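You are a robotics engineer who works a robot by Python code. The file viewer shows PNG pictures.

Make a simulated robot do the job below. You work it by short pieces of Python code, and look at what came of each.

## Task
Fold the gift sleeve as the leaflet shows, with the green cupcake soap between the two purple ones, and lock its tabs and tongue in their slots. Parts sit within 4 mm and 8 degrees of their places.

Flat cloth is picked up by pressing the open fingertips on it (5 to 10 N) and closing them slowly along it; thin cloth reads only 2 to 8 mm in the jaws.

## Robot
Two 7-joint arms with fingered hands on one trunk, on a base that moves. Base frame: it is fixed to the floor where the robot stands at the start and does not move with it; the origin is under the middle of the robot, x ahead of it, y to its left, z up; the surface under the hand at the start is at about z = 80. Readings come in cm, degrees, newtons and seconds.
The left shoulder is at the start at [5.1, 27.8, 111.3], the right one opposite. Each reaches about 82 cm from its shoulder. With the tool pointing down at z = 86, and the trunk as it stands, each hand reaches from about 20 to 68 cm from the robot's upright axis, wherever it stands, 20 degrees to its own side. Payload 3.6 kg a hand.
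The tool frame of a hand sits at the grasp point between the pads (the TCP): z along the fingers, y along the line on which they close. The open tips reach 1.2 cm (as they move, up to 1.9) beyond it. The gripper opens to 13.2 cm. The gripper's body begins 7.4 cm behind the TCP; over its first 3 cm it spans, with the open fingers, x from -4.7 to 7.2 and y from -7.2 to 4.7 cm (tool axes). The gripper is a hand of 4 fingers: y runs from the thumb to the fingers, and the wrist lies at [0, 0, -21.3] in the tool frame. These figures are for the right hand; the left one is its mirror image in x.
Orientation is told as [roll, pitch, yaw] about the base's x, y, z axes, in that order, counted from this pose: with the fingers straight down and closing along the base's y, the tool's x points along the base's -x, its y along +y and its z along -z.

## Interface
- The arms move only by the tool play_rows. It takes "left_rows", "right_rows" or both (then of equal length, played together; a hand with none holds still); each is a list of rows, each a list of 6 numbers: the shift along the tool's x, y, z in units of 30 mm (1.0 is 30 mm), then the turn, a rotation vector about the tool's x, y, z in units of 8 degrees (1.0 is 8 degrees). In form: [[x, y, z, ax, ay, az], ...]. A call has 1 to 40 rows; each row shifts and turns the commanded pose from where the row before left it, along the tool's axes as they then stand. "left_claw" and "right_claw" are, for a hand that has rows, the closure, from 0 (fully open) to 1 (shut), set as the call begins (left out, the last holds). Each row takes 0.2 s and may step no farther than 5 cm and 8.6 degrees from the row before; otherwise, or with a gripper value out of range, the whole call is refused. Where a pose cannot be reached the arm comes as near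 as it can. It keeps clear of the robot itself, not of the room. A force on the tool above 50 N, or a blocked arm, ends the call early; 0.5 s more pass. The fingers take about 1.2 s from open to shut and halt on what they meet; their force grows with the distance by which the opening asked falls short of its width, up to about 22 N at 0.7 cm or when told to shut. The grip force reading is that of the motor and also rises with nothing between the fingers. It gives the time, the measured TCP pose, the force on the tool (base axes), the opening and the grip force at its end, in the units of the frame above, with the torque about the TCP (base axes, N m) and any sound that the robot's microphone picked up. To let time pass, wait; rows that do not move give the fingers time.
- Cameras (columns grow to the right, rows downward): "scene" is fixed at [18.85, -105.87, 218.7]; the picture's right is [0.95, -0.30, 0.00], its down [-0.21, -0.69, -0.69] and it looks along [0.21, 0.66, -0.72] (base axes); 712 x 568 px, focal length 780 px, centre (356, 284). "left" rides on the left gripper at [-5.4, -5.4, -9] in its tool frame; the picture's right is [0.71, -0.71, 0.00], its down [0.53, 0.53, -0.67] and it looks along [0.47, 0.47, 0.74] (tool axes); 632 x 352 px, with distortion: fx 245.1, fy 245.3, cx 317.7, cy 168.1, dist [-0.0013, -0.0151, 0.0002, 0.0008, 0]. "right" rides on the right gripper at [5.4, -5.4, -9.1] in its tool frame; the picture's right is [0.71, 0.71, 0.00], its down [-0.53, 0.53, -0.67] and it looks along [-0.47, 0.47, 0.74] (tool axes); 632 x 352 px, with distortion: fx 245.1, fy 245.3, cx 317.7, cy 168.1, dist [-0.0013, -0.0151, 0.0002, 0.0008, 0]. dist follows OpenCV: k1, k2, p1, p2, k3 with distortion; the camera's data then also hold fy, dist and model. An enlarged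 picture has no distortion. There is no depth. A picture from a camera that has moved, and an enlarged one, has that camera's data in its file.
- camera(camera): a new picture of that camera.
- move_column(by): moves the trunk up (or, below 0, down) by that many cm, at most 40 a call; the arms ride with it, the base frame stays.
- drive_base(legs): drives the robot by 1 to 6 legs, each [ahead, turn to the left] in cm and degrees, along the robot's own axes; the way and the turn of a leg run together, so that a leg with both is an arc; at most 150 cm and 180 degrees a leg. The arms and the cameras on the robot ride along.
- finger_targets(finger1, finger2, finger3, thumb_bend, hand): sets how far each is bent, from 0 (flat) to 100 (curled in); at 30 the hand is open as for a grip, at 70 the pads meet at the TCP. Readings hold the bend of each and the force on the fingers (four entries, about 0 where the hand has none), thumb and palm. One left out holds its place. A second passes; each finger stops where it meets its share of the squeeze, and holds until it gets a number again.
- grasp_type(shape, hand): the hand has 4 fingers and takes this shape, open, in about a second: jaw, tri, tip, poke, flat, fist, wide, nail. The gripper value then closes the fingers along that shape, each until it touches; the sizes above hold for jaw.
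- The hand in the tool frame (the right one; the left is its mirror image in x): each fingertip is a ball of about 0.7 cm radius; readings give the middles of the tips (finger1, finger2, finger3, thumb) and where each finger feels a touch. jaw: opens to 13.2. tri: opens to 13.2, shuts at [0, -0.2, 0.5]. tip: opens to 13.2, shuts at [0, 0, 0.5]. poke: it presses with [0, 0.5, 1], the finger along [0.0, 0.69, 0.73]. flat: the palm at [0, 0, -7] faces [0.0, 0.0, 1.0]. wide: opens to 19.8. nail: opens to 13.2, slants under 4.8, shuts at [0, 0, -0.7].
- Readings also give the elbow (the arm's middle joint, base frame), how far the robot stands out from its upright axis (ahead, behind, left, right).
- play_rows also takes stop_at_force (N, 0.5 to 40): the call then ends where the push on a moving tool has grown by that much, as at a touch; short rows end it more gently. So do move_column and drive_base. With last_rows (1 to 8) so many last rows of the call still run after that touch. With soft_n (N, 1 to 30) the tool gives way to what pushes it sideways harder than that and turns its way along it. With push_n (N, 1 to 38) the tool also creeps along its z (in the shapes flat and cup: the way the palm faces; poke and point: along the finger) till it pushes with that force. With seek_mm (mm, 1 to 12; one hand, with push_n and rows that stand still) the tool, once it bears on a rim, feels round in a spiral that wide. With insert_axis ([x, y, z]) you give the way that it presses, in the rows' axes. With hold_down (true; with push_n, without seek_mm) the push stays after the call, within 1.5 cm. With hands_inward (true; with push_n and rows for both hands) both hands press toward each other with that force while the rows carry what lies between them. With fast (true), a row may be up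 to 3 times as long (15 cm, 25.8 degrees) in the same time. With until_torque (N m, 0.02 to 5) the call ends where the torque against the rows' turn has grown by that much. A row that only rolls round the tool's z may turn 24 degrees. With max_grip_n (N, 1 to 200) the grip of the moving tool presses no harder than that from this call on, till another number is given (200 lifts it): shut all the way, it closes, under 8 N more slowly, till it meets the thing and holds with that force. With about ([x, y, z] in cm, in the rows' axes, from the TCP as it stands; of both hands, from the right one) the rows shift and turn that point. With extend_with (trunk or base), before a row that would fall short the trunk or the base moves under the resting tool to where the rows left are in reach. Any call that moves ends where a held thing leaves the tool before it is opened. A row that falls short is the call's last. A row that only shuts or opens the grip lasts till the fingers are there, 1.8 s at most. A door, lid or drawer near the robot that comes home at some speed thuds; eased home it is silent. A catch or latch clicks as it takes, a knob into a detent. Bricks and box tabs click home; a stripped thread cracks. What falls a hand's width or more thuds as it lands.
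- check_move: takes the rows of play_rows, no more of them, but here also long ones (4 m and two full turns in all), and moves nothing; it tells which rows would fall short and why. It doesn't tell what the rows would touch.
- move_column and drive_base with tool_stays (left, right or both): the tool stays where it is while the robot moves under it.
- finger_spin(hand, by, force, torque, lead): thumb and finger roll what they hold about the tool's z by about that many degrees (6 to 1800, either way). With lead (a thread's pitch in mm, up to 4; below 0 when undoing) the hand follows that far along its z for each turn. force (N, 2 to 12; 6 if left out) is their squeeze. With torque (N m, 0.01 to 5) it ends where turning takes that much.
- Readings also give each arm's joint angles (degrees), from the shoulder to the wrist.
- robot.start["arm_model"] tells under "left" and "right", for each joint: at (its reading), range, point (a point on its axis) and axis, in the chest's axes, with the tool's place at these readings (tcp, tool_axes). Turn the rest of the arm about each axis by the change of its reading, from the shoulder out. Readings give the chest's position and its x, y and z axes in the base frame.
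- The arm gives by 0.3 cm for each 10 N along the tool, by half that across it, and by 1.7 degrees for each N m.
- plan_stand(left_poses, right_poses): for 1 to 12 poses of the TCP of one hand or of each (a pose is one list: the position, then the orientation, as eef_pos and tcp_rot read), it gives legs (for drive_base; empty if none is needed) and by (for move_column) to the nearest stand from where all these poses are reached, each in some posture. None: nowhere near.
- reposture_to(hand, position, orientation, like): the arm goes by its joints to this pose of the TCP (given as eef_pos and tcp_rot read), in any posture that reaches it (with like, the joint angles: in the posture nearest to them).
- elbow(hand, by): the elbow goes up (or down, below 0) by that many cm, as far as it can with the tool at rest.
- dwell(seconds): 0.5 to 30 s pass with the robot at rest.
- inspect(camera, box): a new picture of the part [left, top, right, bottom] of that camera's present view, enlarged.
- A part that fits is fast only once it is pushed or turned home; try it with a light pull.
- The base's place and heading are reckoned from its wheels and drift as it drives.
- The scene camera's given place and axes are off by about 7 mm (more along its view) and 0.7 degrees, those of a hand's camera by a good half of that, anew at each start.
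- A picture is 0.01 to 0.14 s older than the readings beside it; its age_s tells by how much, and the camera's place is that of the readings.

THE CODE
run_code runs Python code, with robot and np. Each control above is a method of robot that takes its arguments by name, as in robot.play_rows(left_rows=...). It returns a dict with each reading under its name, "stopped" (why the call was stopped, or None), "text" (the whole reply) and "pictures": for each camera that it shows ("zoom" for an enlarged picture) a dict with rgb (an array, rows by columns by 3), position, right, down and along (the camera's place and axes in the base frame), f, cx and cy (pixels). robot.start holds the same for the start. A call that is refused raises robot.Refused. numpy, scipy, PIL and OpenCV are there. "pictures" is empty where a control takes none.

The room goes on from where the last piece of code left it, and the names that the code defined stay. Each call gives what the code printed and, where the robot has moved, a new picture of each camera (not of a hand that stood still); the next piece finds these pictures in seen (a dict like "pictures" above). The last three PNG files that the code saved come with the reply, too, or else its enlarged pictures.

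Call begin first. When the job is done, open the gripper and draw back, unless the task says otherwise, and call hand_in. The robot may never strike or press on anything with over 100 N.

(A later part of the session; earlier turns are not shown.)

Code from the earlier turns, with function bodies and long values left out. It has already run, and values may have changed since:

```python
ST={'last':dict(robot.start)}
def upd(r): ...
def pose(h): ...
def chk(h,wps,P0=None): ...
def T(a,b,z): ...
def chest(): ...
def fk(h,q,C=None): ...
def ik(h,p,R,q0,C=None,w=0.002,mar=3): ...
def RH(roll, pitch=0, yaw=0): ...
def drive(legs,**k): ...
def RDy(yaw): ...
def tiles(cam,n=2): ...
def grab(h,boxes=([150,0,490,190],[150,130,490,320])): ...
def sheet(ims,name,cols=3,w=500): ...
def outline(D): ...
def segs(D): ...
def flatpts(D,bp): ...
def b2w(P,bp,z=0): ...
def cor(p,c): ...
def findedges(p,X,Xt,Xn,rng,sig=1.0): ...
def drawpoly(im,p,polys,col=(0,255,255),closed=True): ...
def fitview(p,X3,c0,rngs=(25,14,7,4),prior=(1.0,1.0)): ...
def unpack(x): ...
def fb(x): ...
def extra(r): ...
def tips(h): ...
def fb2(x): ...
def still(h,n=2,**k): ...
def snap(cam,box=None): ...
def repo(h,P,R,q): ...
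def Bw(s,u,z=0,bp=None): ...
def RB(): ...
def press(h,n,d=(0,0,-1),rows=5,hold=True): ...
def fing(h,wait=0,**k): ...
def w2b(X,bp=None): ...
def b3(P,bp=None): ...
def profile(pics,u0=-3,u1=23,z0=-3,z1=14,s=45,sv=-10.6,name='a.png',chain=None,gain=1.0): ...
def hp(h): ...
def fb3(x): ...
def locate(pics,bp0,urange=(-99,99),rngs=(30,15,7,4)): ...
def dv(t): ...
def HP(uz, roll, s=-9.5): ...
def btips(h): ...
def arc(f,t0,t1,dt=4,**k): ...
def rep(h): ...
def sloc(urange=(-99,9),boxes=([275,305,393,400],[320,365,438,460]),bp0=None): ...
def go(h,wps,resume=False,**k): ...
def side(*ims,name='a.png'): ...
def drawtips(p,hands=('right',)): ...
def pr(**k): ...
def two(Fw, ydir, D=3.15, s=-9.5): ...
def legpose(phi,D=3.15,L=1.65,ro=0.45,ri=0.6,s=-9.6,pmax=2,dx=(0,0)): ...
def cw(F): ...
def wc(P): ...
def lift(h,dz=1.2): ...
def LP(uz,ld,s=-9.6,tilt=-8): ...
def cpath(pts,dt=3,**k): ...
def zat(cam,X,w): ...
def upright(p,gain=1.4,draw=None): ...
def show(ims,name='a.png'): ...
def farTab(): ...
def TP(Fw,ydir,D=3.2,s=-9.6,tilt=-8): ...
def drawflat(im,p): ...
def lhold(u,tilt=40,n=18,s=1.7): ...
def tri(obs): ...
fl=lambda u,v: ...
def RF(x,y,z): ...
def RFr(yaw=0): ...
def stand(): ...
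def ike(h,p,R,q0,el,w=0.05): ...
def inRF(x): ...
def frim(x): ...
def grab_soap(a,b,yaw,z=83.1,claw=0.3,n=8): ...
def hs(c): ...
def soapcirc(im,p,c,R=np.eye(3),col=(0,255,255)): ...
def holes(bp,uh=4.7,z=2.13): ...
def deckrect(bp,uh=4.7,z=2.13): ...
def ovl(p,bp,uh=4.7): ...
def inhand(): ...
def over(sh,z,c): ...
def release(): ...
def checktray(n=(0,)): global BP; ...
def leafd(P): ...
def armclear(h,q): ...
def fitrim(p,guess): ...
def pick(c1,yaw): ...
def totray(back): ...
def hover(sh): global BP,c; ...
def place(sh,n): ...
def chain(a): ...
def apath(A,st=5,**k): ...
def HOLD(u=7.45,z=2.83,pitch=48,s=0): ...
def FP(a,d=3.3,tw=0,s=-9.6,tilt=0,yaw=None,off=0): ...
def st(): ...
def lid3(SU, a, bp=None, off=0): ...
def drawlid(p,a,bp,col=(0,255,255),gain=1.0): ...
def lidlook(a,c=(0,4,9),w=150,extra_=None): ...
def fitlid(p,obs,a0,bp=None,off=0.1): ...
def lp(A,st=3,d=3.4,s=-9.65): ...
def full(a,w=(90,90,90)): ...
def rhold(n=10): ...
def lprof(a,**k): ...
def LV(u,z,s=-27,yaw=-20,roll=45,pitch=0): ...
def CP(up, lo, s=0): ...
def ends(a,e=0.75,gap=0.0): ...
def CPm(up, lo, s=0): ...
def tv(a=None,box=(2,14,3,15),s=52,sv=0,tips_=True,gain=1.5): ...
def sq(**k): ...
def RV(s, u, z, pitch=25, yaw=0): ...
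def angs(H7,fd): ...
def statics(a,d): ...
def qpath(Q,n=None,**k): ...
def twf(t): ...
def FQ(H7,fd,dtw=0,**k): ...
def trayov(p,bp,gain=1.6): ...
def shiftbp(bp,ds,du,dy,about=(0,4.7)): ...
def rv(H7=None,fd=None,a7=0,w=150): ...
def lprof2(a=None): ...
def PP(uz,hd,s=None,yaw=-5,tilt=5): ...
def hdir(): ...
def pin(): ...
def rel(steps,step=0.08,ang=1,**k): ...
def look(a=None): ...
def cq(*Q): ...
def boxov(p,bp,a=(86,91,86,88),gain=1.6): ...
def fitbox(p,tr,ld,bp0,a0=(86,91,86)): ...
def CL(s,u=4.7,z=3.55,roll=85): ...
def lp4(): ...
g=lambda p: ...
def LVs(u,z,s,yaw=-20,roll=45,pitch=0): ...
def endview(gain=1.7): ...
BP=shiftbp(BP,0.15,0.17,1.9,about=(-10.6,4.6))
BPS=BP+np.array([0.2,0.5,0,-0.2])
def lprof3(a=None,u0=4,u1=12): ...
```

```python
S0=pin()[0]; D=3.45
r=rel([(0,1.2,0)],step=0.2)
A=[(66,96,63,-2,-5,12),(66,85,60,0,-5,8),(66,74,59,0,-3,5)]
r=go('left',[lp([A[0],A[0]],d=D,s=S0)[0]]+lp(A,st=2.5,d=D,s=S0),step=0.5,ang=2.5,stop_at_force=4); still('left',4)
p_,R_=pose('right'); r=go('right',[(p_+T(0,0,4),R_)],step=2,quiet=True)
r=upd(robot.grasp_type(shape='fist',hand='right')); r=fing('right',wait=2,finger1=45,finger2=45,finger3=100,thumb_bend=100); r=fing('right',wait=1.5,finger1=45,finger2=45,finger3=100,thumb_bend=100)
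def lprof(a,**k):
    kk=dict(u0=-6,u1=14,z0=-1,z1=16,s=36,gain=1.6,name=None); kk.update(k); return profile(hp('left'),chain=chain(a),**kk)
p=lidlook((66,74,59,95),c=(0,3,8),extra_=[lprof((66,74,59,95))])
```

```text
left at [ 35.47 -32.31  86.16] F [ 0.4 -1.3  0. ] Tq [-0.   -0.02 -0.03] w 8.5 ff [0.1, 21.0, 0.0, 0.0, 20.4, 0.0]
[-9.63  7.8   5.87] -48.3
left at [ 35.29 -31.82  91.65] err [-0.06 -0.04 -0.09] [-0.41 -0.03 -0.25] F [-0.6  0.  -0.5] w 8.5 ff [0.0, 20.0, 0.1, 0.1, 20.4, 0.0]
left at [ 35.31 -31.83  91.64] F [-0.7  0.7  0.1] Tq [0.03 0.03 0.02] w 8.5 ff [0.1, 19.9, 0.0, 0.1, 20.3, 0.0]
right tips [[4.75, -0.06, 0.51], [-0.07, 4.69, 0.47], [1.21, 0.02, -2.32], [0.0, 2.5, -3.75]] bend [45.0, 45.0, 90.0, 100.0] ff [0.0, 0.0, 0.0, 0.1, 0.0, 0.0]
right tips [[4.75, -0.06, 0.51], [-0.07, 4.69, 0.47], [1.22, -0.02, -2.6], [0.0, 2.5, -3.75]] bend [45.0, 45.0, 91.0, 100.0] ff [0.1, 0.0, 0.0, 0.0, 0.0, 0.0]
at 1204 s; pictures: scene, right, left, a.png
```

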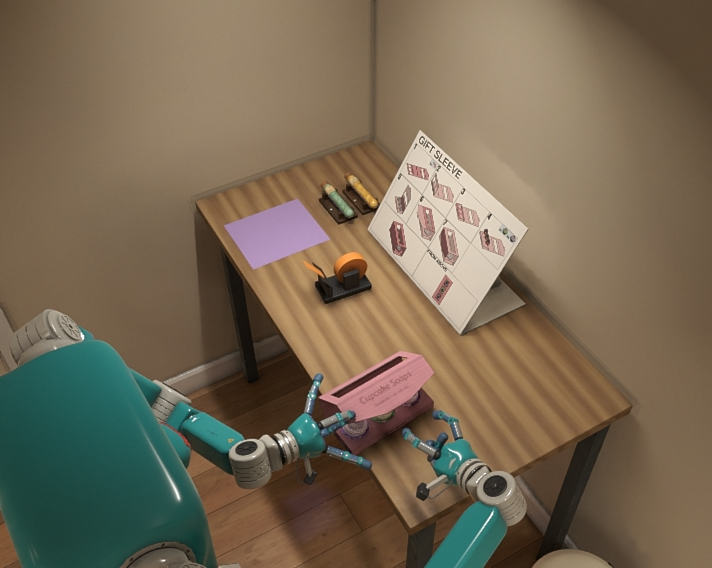

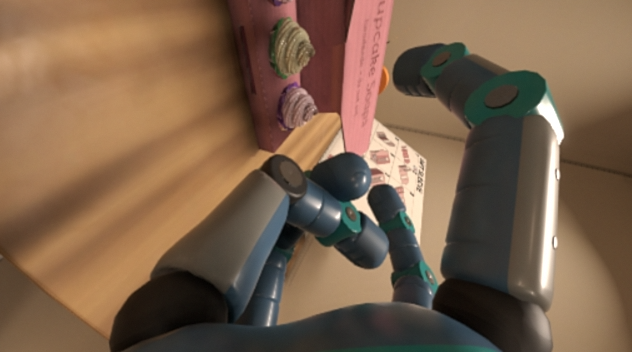

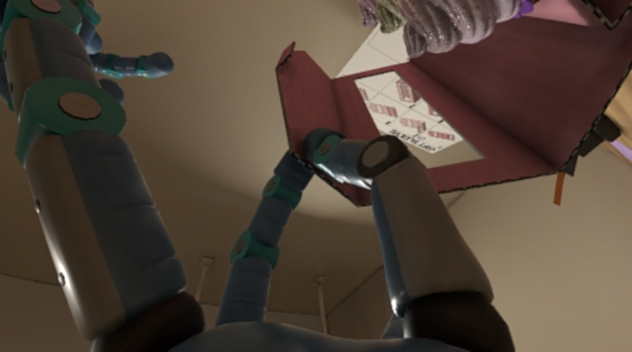

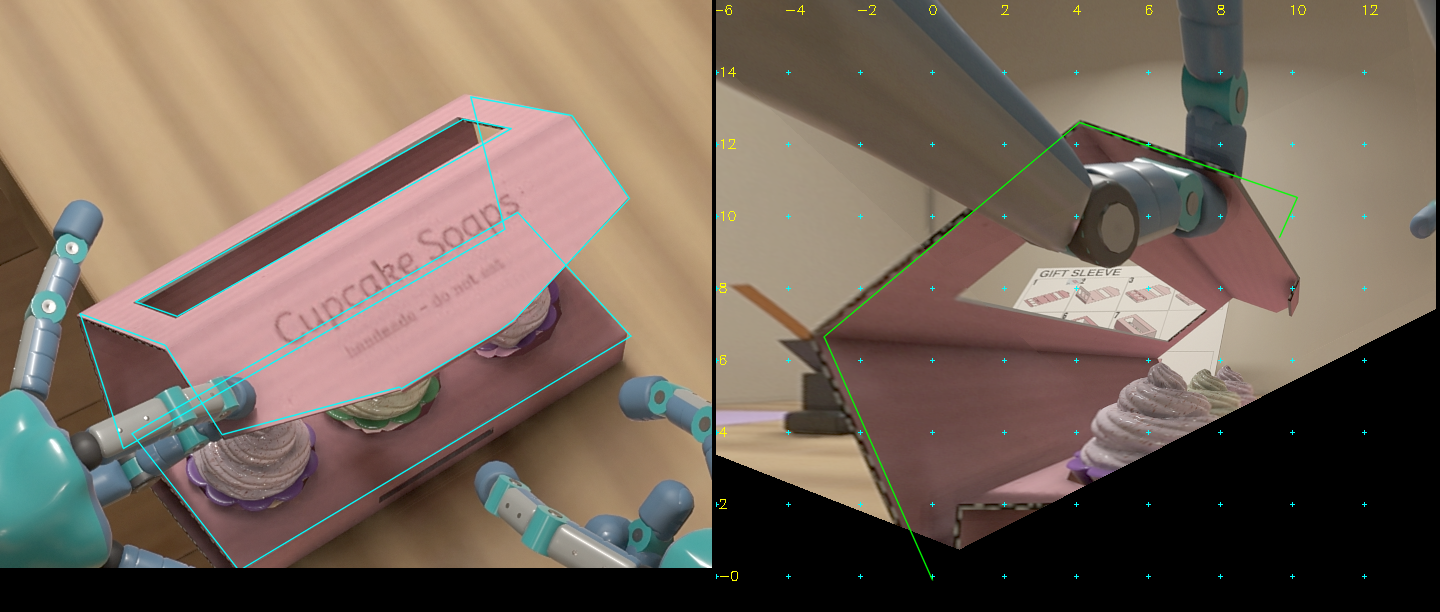

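```python
W=[HOLD(u=17,z=6),HOLD(u=11,z=4.2),HOLD(u=7.6,z=3.9)]
r=chk('right',W); r=go('right',W,step=1.0,ang=5,stop_at_force=3)
rhold(12); st()
p=lidlook((66,74,59,95),c=(0,3,8))
```

```text
every row is in reach
right fingertips at the last pose, as now bent (base frame): [[47.8, -21.6, 84.2], [54.2, -19.6, 84.2], [51.3, -24.6, 84.9], [53.9, -23.9, 86.3]]
right at [ 45.77 -33.92  82.44] err [0.04 0.06 0.18] [ 0.12 -0.   -0.14] F [-0.9 -0.4 -0.2] w 5.46 ff [0.1, 0.0, 0.0, 0.0, 0.1, 0.0]
STOPPED: stopped in row 6 (right hand): the force on the tool changed by as much as was asked; the commanded pose now lies on the row's line, as far along as the tool got
right p [51.86, -23.44, 81.06] rot [32.6, 28.5, -19.5] F [-0.2, -0.1, 0.7] w 5.45 ff [0.3, 0.6, 0.0, 0.1, 0.0, 0.1]
  > right joints allow a turn about the tool's z of: [190.0, -150.0]
  > stopped in row 6 (right hand): the force on the tool changed by as much as was asked; the commanded pose now lies on the row's line, as far along as the tool got
  > stopped in row 6 (right hand): the force on the tool changed by as much as was asked; the commanded pose now lies on the row's line, as far along as the tool got
right at [ 45.8  -33.93  80.82] F [ 0.5 -0.9 12.4] Tq [0.43 0.13 0.12] w 5.57 ff [7.5, 4.3, 0.0, 0.0, 0.0, 0.1]
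[[-3.47  7.39  2.61]
 [ 3.55  7.29  2.54]]
   L tips [[-9.82, 7.54, 11.82], [-9.74, 7.27, 10.96]] tool [0.02, 0.44, 0.38] [0.01, -0.46, 0.54] R ff [7.5, 4.3, 0.0, 0.0, 0.0, 0.1] R tips [[-3.47, 7.39, 2.61], [3.55, 7.29, 2.54]]
at 1216 s; pictures: scene, right, a.png
```

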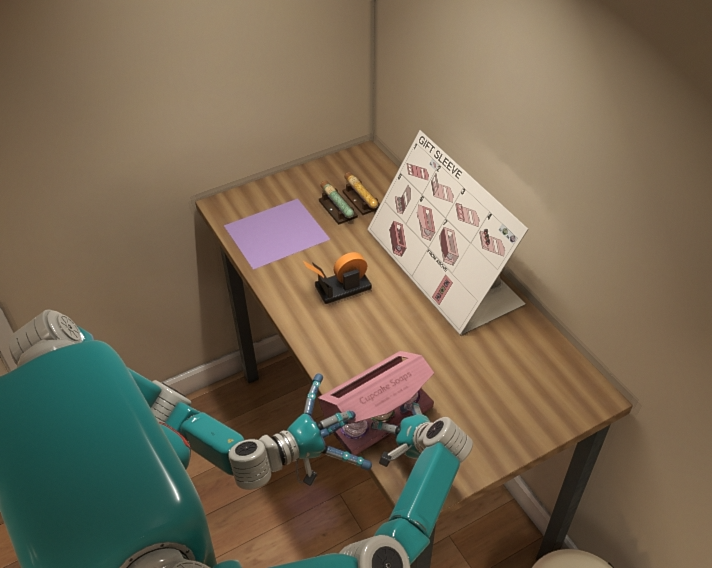

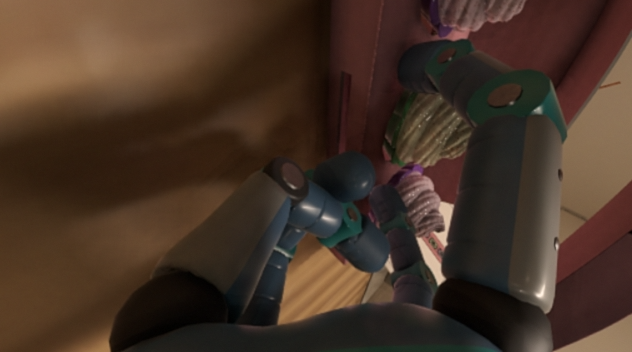

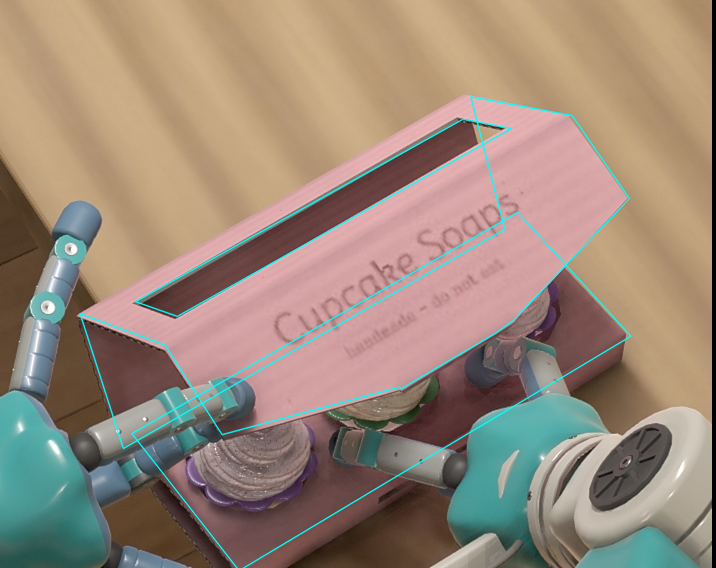

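```python
S0=-9.78
A=[(66,74,59,0,-3,5),(66,55,68,5,-3,5),(65,62,90,17,-5,8),(63,65,115,20,-6,12)]
r=chk('left',lp(A+[(63,65,140,18,-6,16)],st=15,d=D,s=S0))
r=go('left',lp(A,st=2.5,d=D,s=S0),step=0.6,ang=3,resume=True,stop_at_force=6); still('left',4); st(); print(hdir())
p=lidlook((63,65,115,95),c=(0,3,8),extra_=[lprof((63,65,115,95),u0=-5,u1=8,z0=4,z1=16,s=52)])
```

```text
every row is in reach
left fingertips at the last pose, as now bent (base frame): [[37.2, -17.6, 81.0], [40.4, -19.0, 90.4], [40.6, -21.6, 99.9], [40.0, -18.3, 90.7]]
left at [ 34.91 -28.52  90.98] err [-0.05 -0.05 -0.  ] [-0.2  -0.18 -0.42] F [ 0.8 -0.8 -1.4] w 8.51 ff [0.0, 22.8, 0.0, 0.1, 22.9, 0.0]
left at [ 34.91 -28.51  90.98] F [ 0.8 -0.4 -0.7] Tq [-0.08 -0.05 -0.07] w 8.51 ff [0.0, 22.5, 0.0, 0.1, 22.6, 0.0]
   L tips [[-9.86, 4.39, 10.81], [-9.92, 3.39, 10.69]] tool [0.02, 0.44, 0.38] [0.05, -0.56, 0.52] R ff [5.8, 6.7, 0.1, 0.1, 0.0, 0.0] R tips [[-3.42, 7.43, 2.63], [3.5, 7.31, 2.59]]
-81.45221454517868
at 1225 s; pictures: scene, left, a.png
```

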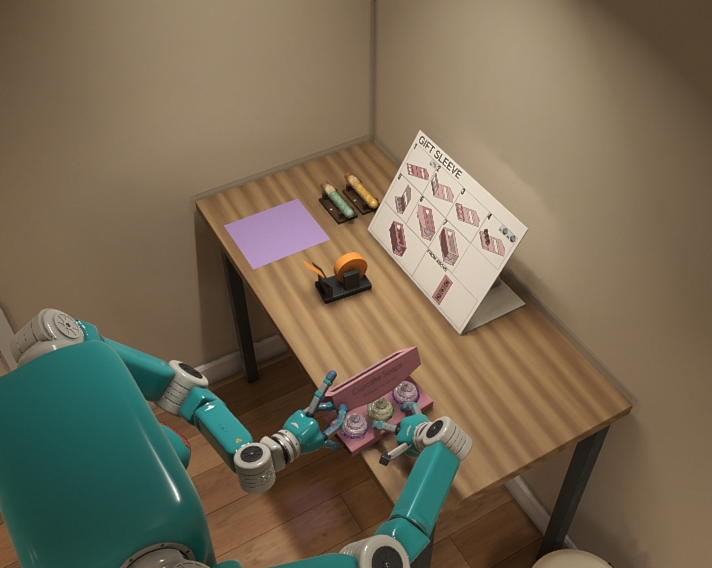

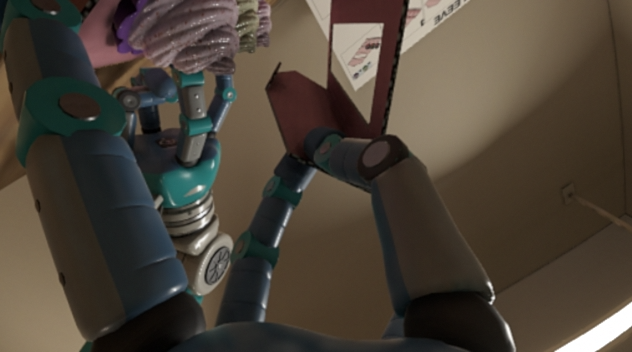

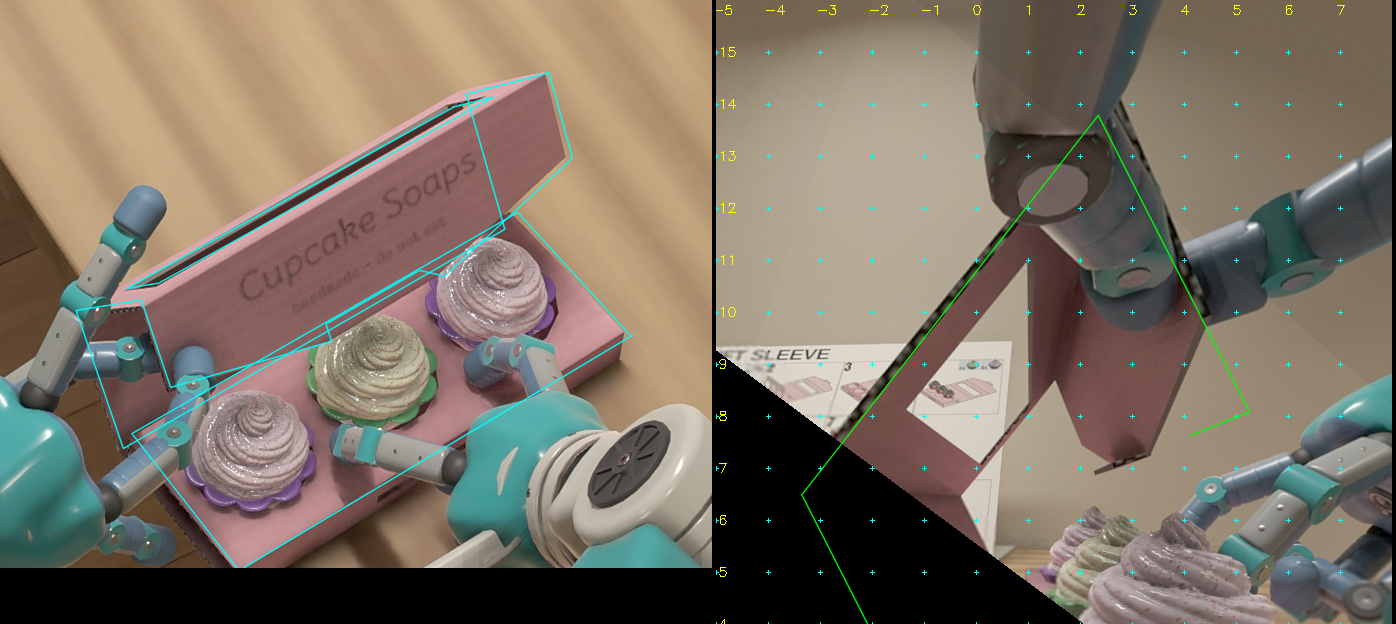

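```python
A=[(63,65,115,20,-6,12),(63,64,128,16,-6,15),(63,64,139,14,-6,17)]
r=go('left',lp(A,st=1.5,d=D,s=S0),step=0.4,ang=2,cmd=True,resume=True,stop_at_force=4); still('left',6); st(); print(hdir(),ST['last']['left_touch'])
p=lidlook((63,64,139,96),c=(0,3,8),extra_=[lprof((63,64,139,96),u0=-5,u1=8,z0=4,z1=16,s=52)])
```

```text
left at [ 34.64 -27.21  90.64] err [-0.21 -0.13 -0.03] [-0.2   0.19 -0.48] F [ 0.7 -0.4 -2.1] w 8.49 ff [0.1, 23.1, 0.0, 0.1, 22.6, 0.0]
left at [ 34.65 -27.24  90.64] F [ 0.1 -0.6 -2.1] Tq [-0.08  0.01 -0.14] w 8.49 ff [0.1, 22.7, 0.0, 0.0, 22.3, 0.1]
   L tips [[-9.99, 3.05, 10.37], [-10.22, 2.05, 10.56]] tool [0.02, 0.44, 0.38] [0.05, -0.6, 0.44] R ff [6.4, 5.8, 0.1, 0.0, 0.1, 0.1] R tips [[-3.41, 7.44, 2.61], [3.49, 7.27, 2.58]]
-98.1389501672954 [None, [-0.28, 0.15, 0.79], None, [0.08, -0.22, 0.4]]
at 1230 s; pictures: scene, left, a.png
```

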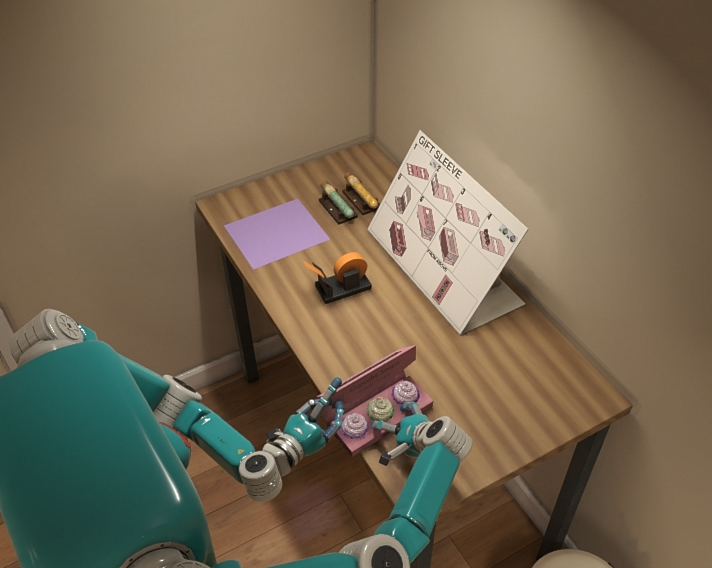

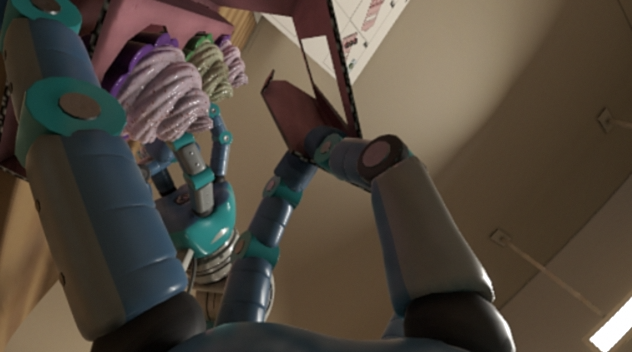

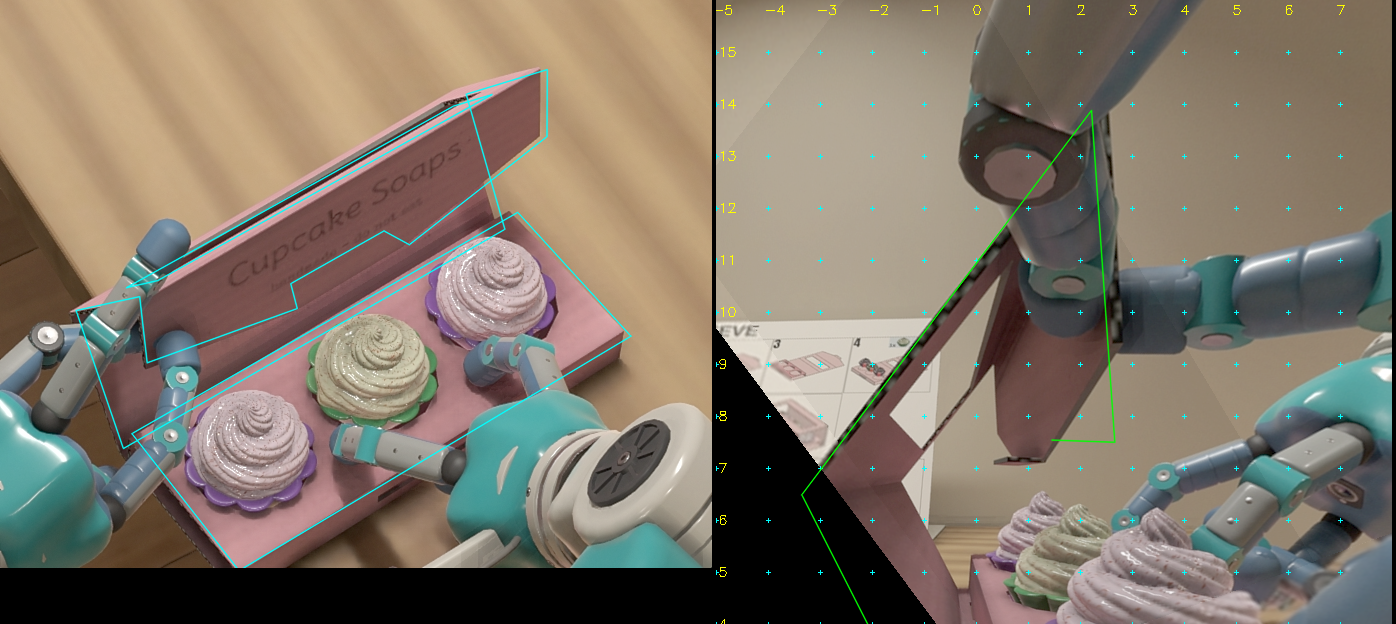

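```python
A=[(63,64,139,14,-6,17),(64,64,118,6,-5,10),(66,64,97,0,-3,5)]
r=go('left',lp(A,st=3,d=D,s=S0),step=0.8,ang=4,cmd=True,resume=True); still('left',3); st()
p_,R_=pose('right'); r=go('right',[(p_+RB()@T(0,0.65,0),R_)],step=0.1,resume=True,stop_at_force=7); still('right',4); print(btips('right')[:2])
lift('right',1.0)
p_,R_=pose('right'); r=go('right',[(p_+RB()@T(0,-3.5,0.3),R_),(p_+RB()@T(0,-9,3),R_)],step=1,resume=True)
A=[(66,64,97,0,-3,5),(66,74,97,0,-3,3)]
r=go('left',lp(A,st=2,d=D,s=S0),step=0.6,ang=3,cmd=True,resume=True); still('left',3)
r=fing('left',wait=0.5,finger2=62,thumb_bend=62)
p_,R_=pose('left'); r=go('left',[(p_+RB()@T(-6,0,0),R_)],step=0.8,resume=True)
r=go('left',[LVs(7,6.5,-30,yaw=-22)],step=2,ang=7); r=upd(robot.grasp_type(shape='tip',hand='left')); upd(robot.dwell(seconds=.7))
show([profile([zat('left',b3([-10.6,3,6]),330),snap('left',[0,0,632,352])],u0=-5,u1=11,z0=-1,z1=14,s=55,chain=chain((66,74,97))[:4],gain=1.5,name=None),tv(None,(5,11,3.5,9.5),s=90,sv=-2.7,tips_=False)])
```

```text
left at [ 34.96 -29.81  91.55] err [-0.09 -0.04  0.07] [ 0.04  0.22 -0.21] F [ 2.   0.5 -1.4] w 8.48 ff [0.0, 19.1, 0.0, 0.0, 19.5, 0.0]
left at [ 35.07 -29.74  91.43] F [1.6 0.4 0.1] Tq [0.02 0.02 0.04] w 8.48 ff [0.1, 19.2, 0.0, 0.0, 19.4, 0.1]
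   L tips [[-9.84, 5.58, 11.5], [-9.89, 4.9, 10.86]] tool [0.02, 0.44, 0.38] [0.01, -0.5, 0.42] R ff [6.4, 6.0, 0.0, 0.1, 0.0, 0.0] R tips [[-3.43, 7.44, 2.61], [3.47, 7.26, 2.58]]
right at [ 45.82 -33.49  81.09] err [ 0.15 -0.24  0.23] [ 0.02 -0.13 -0.15] F [ 0.1 -5.7 13.7] w 5.41 ff [7.0, 6.8, 0.0, 0.0, 0.0, 0.0]
right at [ 45.8  -33.46  81.09] F [ 0.7 -3.6 13.5] Tq [0.47 0.08 0.02] w 5.37 ff [7.1, 6.5, 0.1, 0.0, 0.1, 0.0]
[[-3.2   7.14  2.85]
 [ 3.44  6.97  2.75]]
right at [ 46.49 -42.32  84.93] err [-0.07  0.02 -0.17] [-0.13 -0.04 -0.05] F [ 0.7 -0.8  0.7] w 5.5 ff [0.0, 0.0, 0.0, 0.0, 0.0, 0.1]
left at [ 34.98 -30.42  90.04] err [-0.13  0.01  0.08] [ 0.08  0.23 -0.28] F [ 0.9  0.3 -0.3] w 8.48 ff [0.0, 19.8, 0.0, 0.0, 19.9, 0.1]
left at [ 34.99 -30.42  90.03] F [-0.2 -0.3  0.4] Tq [ 0.04  0.02 -0.02] w 8.48 ff [0.0, 20.0, 0.0, 0.1, 19.9, 0.0]
left tips [[-10.08, 0.04, -1.31], [0.03, 2.04, 0.52], [9.77, 0.07, -1.04], [-0.01, -2.1, 0.45]] bend [0.0, 62.0, 5.0, 61.0] ff [0.1, 0.0, 0.1, 0.0, 0.0, 0.0]
left at [ 29.   -30.94  90.  ] err [-0.01 -0.02 -0.03] [0. 0. 0.] F [-0.2 -0.2 -0.2] w 8.9 ff [0.1, 0.0, 0.1, 0.0, 0.0, 0.0]
front-most tip s -16.4
left at [ 26.36 -28.38  86.73] err [-0.04  0.08  0.03] [-0.19  0.06  0.2 ] F [-0.7  0.7 -0.4] w 8.9 ff [0.0, 0.0, 0.0, 0.0, 0.0, 0.1]
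at 1254 s; pictures: scene, right, left, a.png
```

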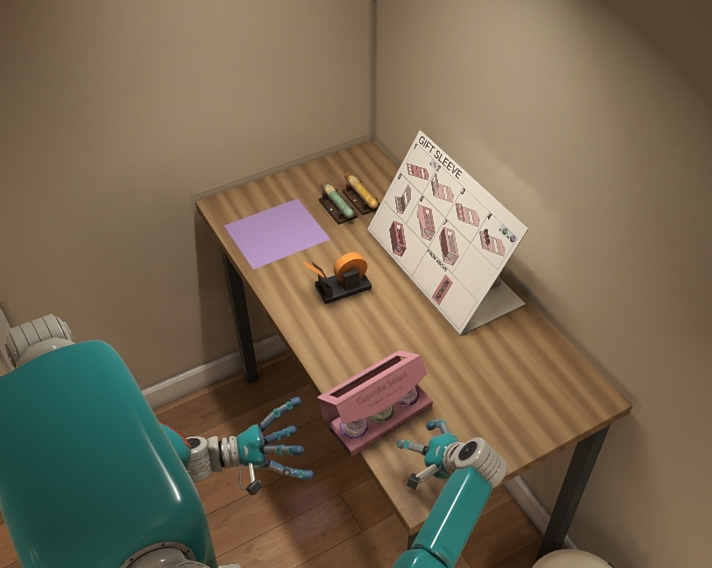

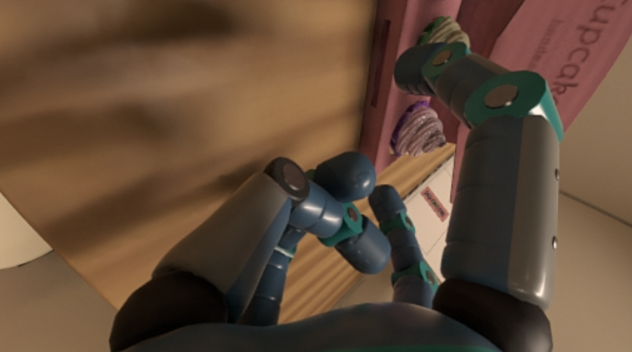

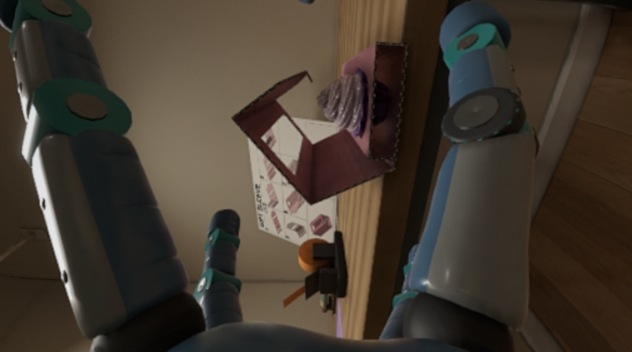

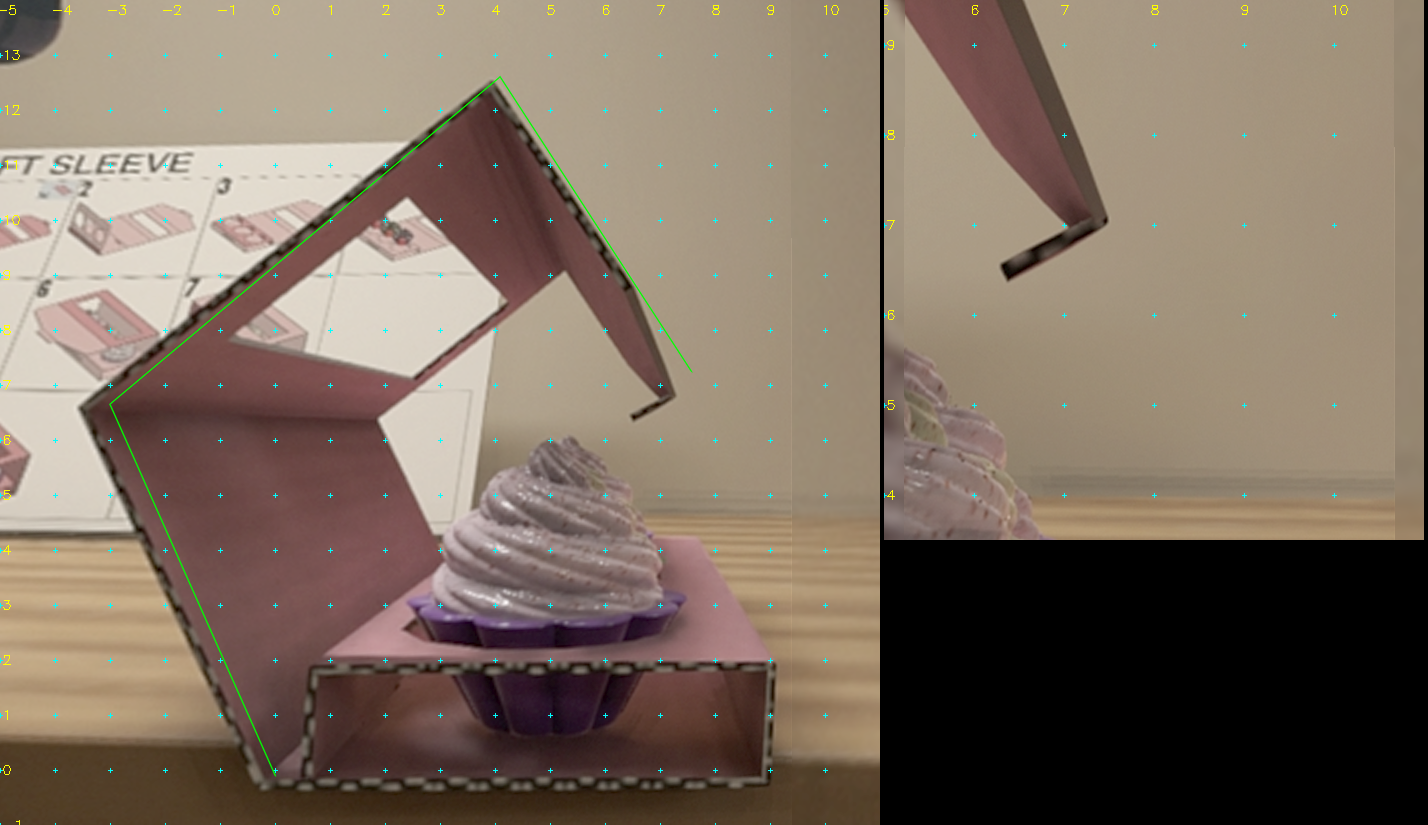

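```python
BP=shiftbp(BP,-0.2,-0.15,0.4,about=(-10.6,4.6)); BPS=shiftbp(BPS,-0.1,-0.15,0.4,about=(-10.6,4.6))
r=go('right',[RV(-9,29,12,pitch=22)],step=2,ang=6,stop_at_force=4)
REST=np.array([65,76,94.]); AR=[65.6,76.2,94.8]; D=3.1; S0=-9.7
def twf(t): return np.clip(t*0.9,-8,8)
r=go('left',[FP(AR,d=D,s=-17,yaw=0)],step=2,ang=7,quiet=True); r=still('left',6,left_claw=0.8)
r=go('left',[FP(AR,d=D,s=-13,yaw=12)],step=1,ang=4,stop_at_force=3,quiet=True)
r=go('left',[FP(AR,d=D,s=-12.6,yaw=16),FP(AR,d=D,s=S0,yaw=16)],step=0.6,ang=4,stop_at_force=2.5,cmd=True); print(btips('left'))
r=still('left',8,left_claw=1.0); r=fing('left',wait=0.8,finger1=0,finger3=0)
S0=pin()[0]
r=go('left',[FP(AR,d=D,s=S0,yaw=-5,tilt=3)],step=1,ang=3,cmd=True,quiet=True)
C=chain(AR); Q=[(*C[3],180-sum(AR)),(9.8,5.0,-60),(10.95,2.9,-68)]
r=go('left',qpath(Q,s=S0),step=0.4,ang=2.5,cmd=True,stop_at_force=4); still('left',4); print(pin(),hdir()); look(list(angs((10.95,2.9),-68))+[96])
```

```text
right at [ 45.18 -44.24  88.9 ] err [ 0.1  -0.2   0.11] [-0.16 -0.13 -0.06] F [0.6 1.1 0.8] w 5.5 ff [0.1, 0.0, 0.1, 0.0, 0.1, 0.0]
left at [ 27.81 -30.95  89.92] F [ 0.1  0.2 -1. ] Tq [ 0.02 -0.01  0.04] w 2.67 ff [0.1, 0.0, 0.0, 0.0, 0.0, 0.0]
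left at [ 35.19 -30.41  89.78] err [ 0.18 -0.08 -0.08] [-0.13  0.26 -0.03] F [-0.1 -0.1  0. ] w 2.67 ff [0.1, 0.0, 0.1, 0.1, 0.0, 0.1]
[[ -8.02  11.14   1.95]
 [ -9.55   7.64  10.84]
 [-13.59   1.13  17.05]
 [ -9.51   4.3    8.53]]
left at [ 35.2  -30.41  89.79] F [ 0.7 -1.2  0.6] Tq [ 0.02 -0.05  0.02] w 0.01 ff [0.0, 20.4, 0.0, 0.1, 20.6, 0.1]
left tips [[-9.62, 0.0, -0.93], [0.03, 0.58, 0.55], [9.71, 0.01, -1.05], [0.05, -0.39, 0.36]] bend [6.0, 71.0, 1.0, 72.0] ff [0.0, 20.4, 0.0, 0.0, 20.6, 0.0]
left at [ 35.47 -33.97  86.14] err [ 0.02  0.06 -0.08] [-0.04 -0.16  0.21] F [-0.3  0.5  0.2] w 8.27 ff [0.0, 21.1, 0.0, 0.0, 21.2, 0.1]
left at [ 35.47 -33.98  86.15] F [-0.7  0.5  1. ] Tq [ 0.04 -0.11  0.04] w 8.27 ff [0.1, 21.4, 0.0, 0.0, 21.3, 0.0]
[-9.67  9.69  5.87] -63.08505266308211
at 1278 s; pictures: scene, right, left, a.png
```

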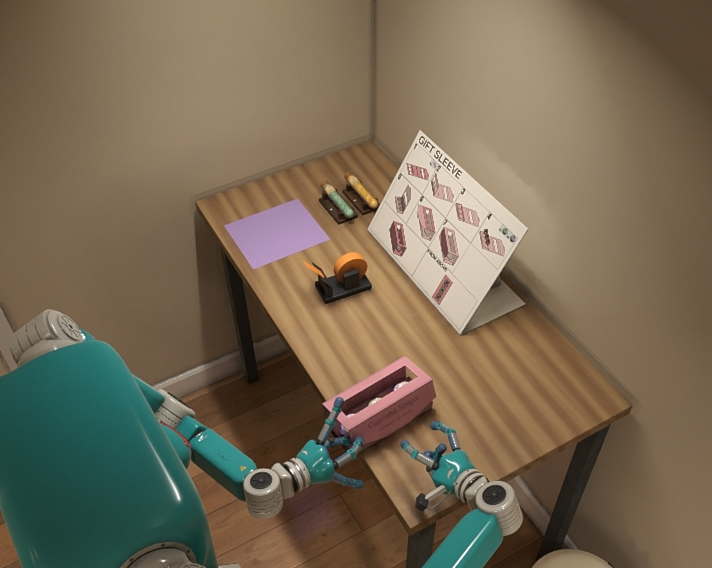

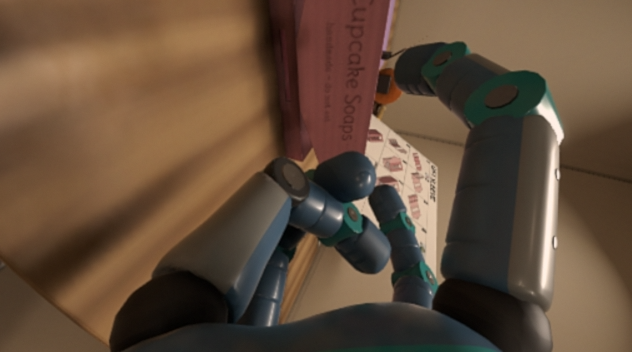

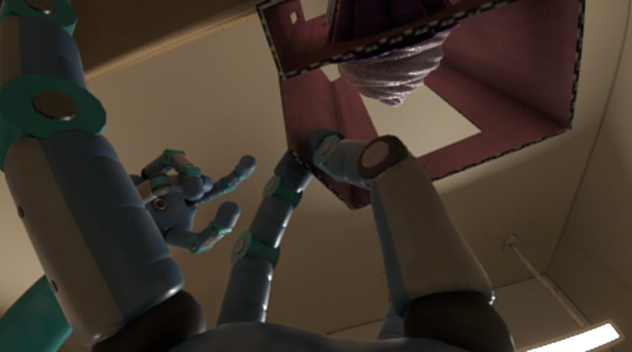

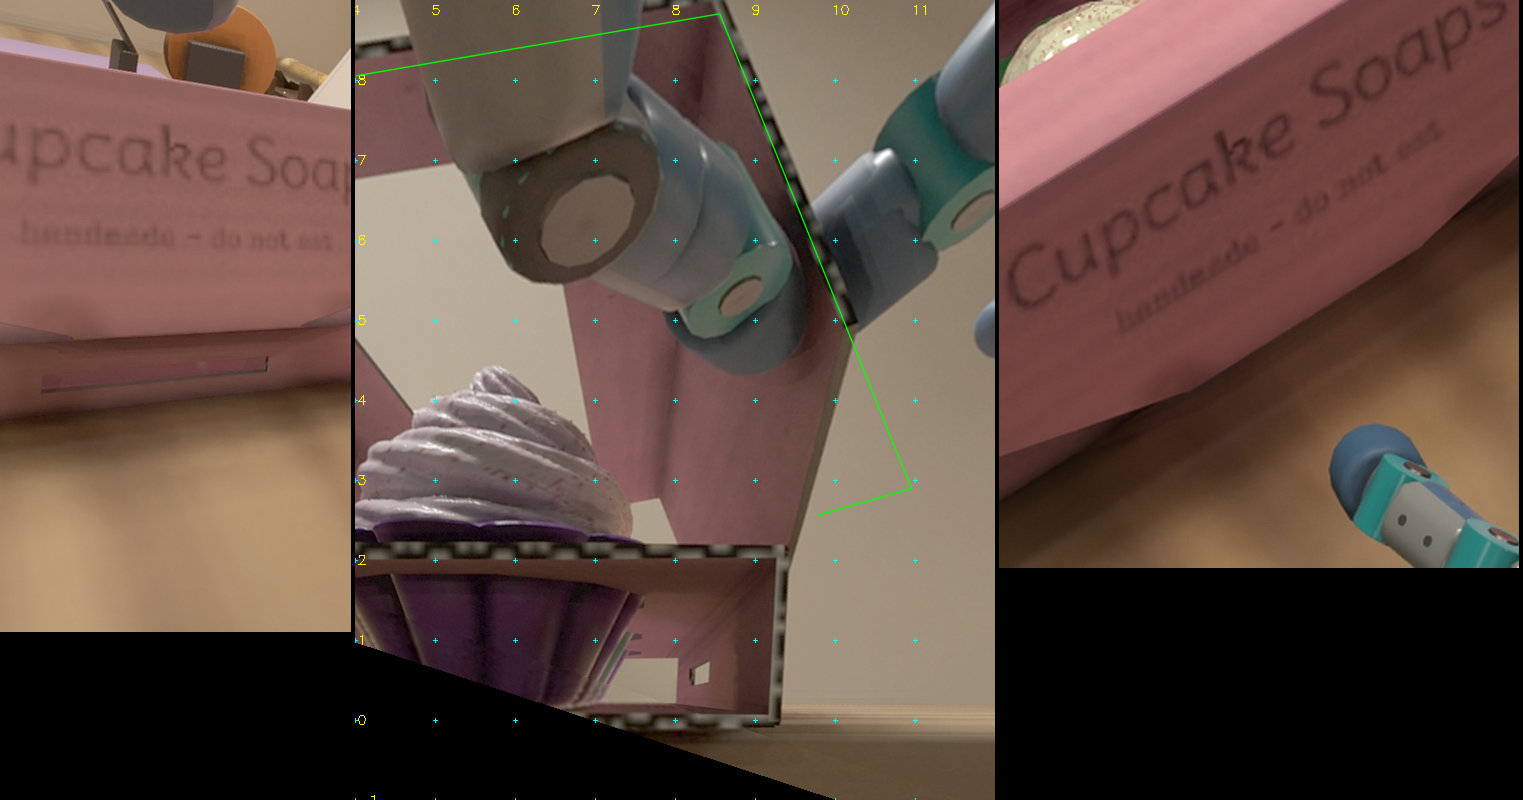

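```python
r=go('left',qpath([(10.95,2.9,-68),(10.98,1.03,-75)],s=S0),step=0.25,ang=1.5,cmd=True,stop_at_force=3); still('left',4); print(pin(),hdir()); look(list(angs((10.98,1.1),-75))+[96])
```

```text
left at [ 35.37 -34.33  84.51] err [-0.12  0.12  0.04] [ 0.01 -0.08  0.22] F [0.1 0.3 0.7] w 8.27 ff [0.0, 21.1, 0.0, 0.0, 21.3, 0.1]
left at [ 35.38 -34.32  84.5 ] F [ 0.4 -1.2  0.4] Tq [ 0.05 -0.06  0.01] w 8.27 ff [0.1, 21.3, 0.0, 0.1, 21.0, 0.0]
[-9.79 10.02  4.22] -68.9439712016256
at 1282 s; pictures: scene, left, a.png
```

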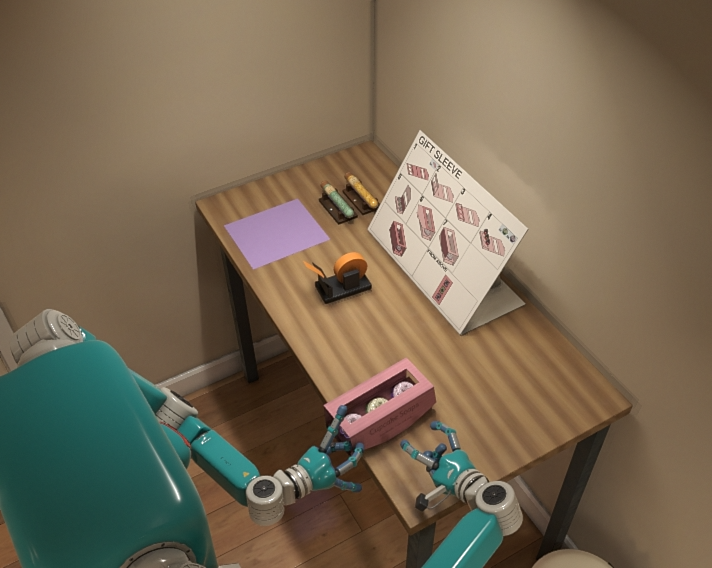

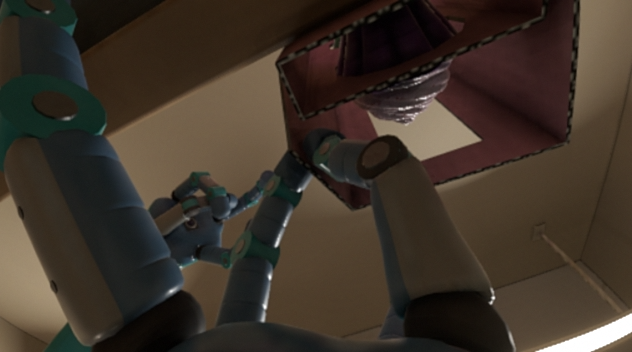

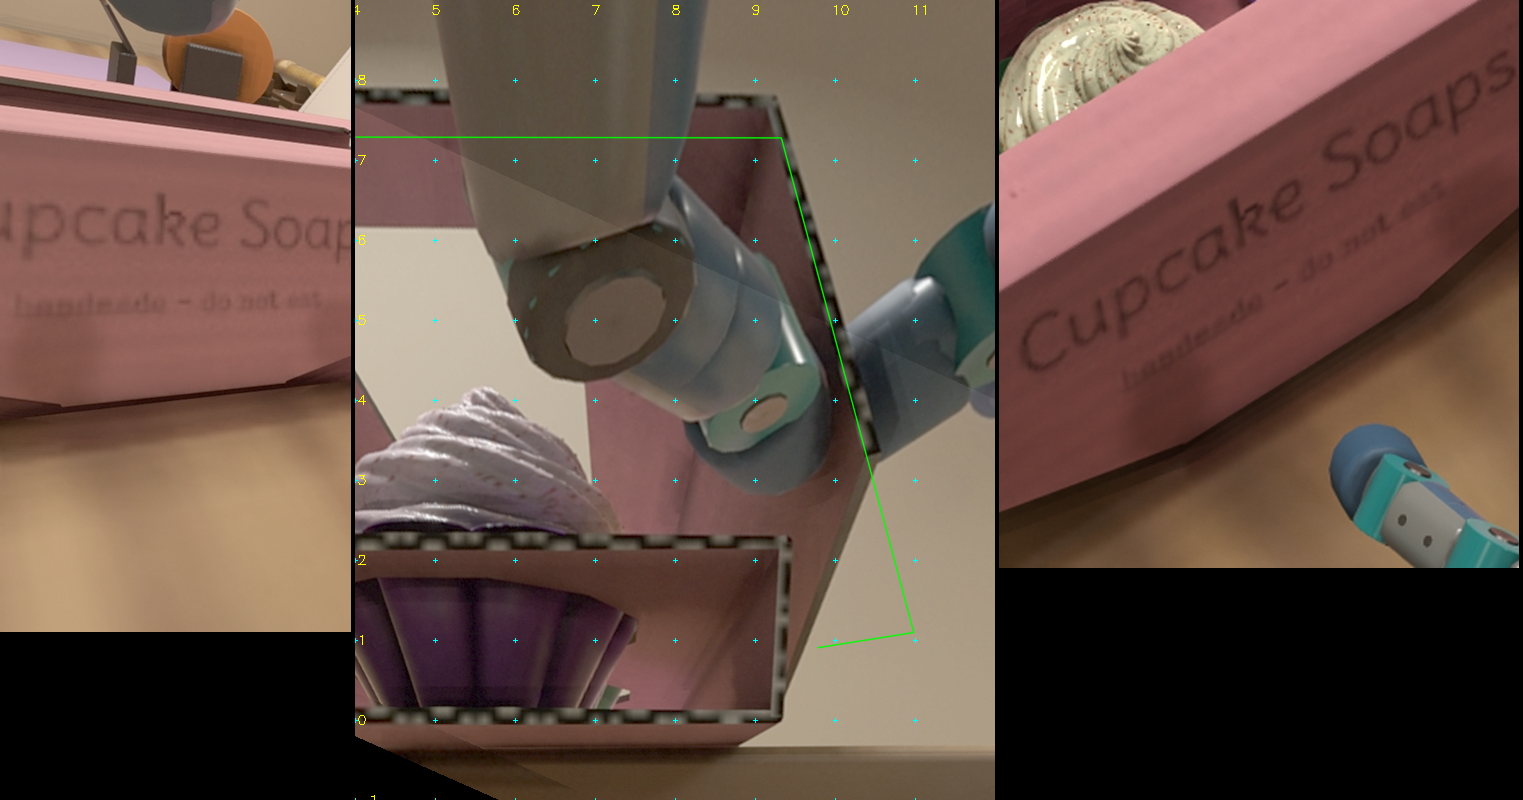

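```python
def cq(*Q): return [(a+0.12,b-0.22,c-1.0) for a,b,c in Q]
r=go('left',qpath(cq((10.86,1.25,-73.7),(10.7,1.08,-74),(10.2,1.02,-78),(9.95,0.97,-81.5)),n=3,s=S0),step=0.1,ang=1,cmd=True,stop_at_force=3); still('left',5); print(pin(),hdir()); look(list(angs((10.05,1.1),-81.5))+[96])
```

```text
left at [ 35.38 -33.97  84.27] err [-0.07 -0.   -0.  ] [ 0.15 -0.37 -0.2 ] F [0.  0.  0.1] w 8.27 ff [0.0, 21.1, 0.1, 0.1, 21.4, 0.0]
left at [ 35.39 -33.98  84.26] F [-0.2 -0.5  0.3] Tq [-0.03 -0.1   0.  ] w 8.27 ff [0.0, 21.1, 0.0, 0.1, 21.3, 0.1]
[-9.75  9.67  3.98] -78.84491674995563
at 1287 s; pictures: scene, left, a.png
```

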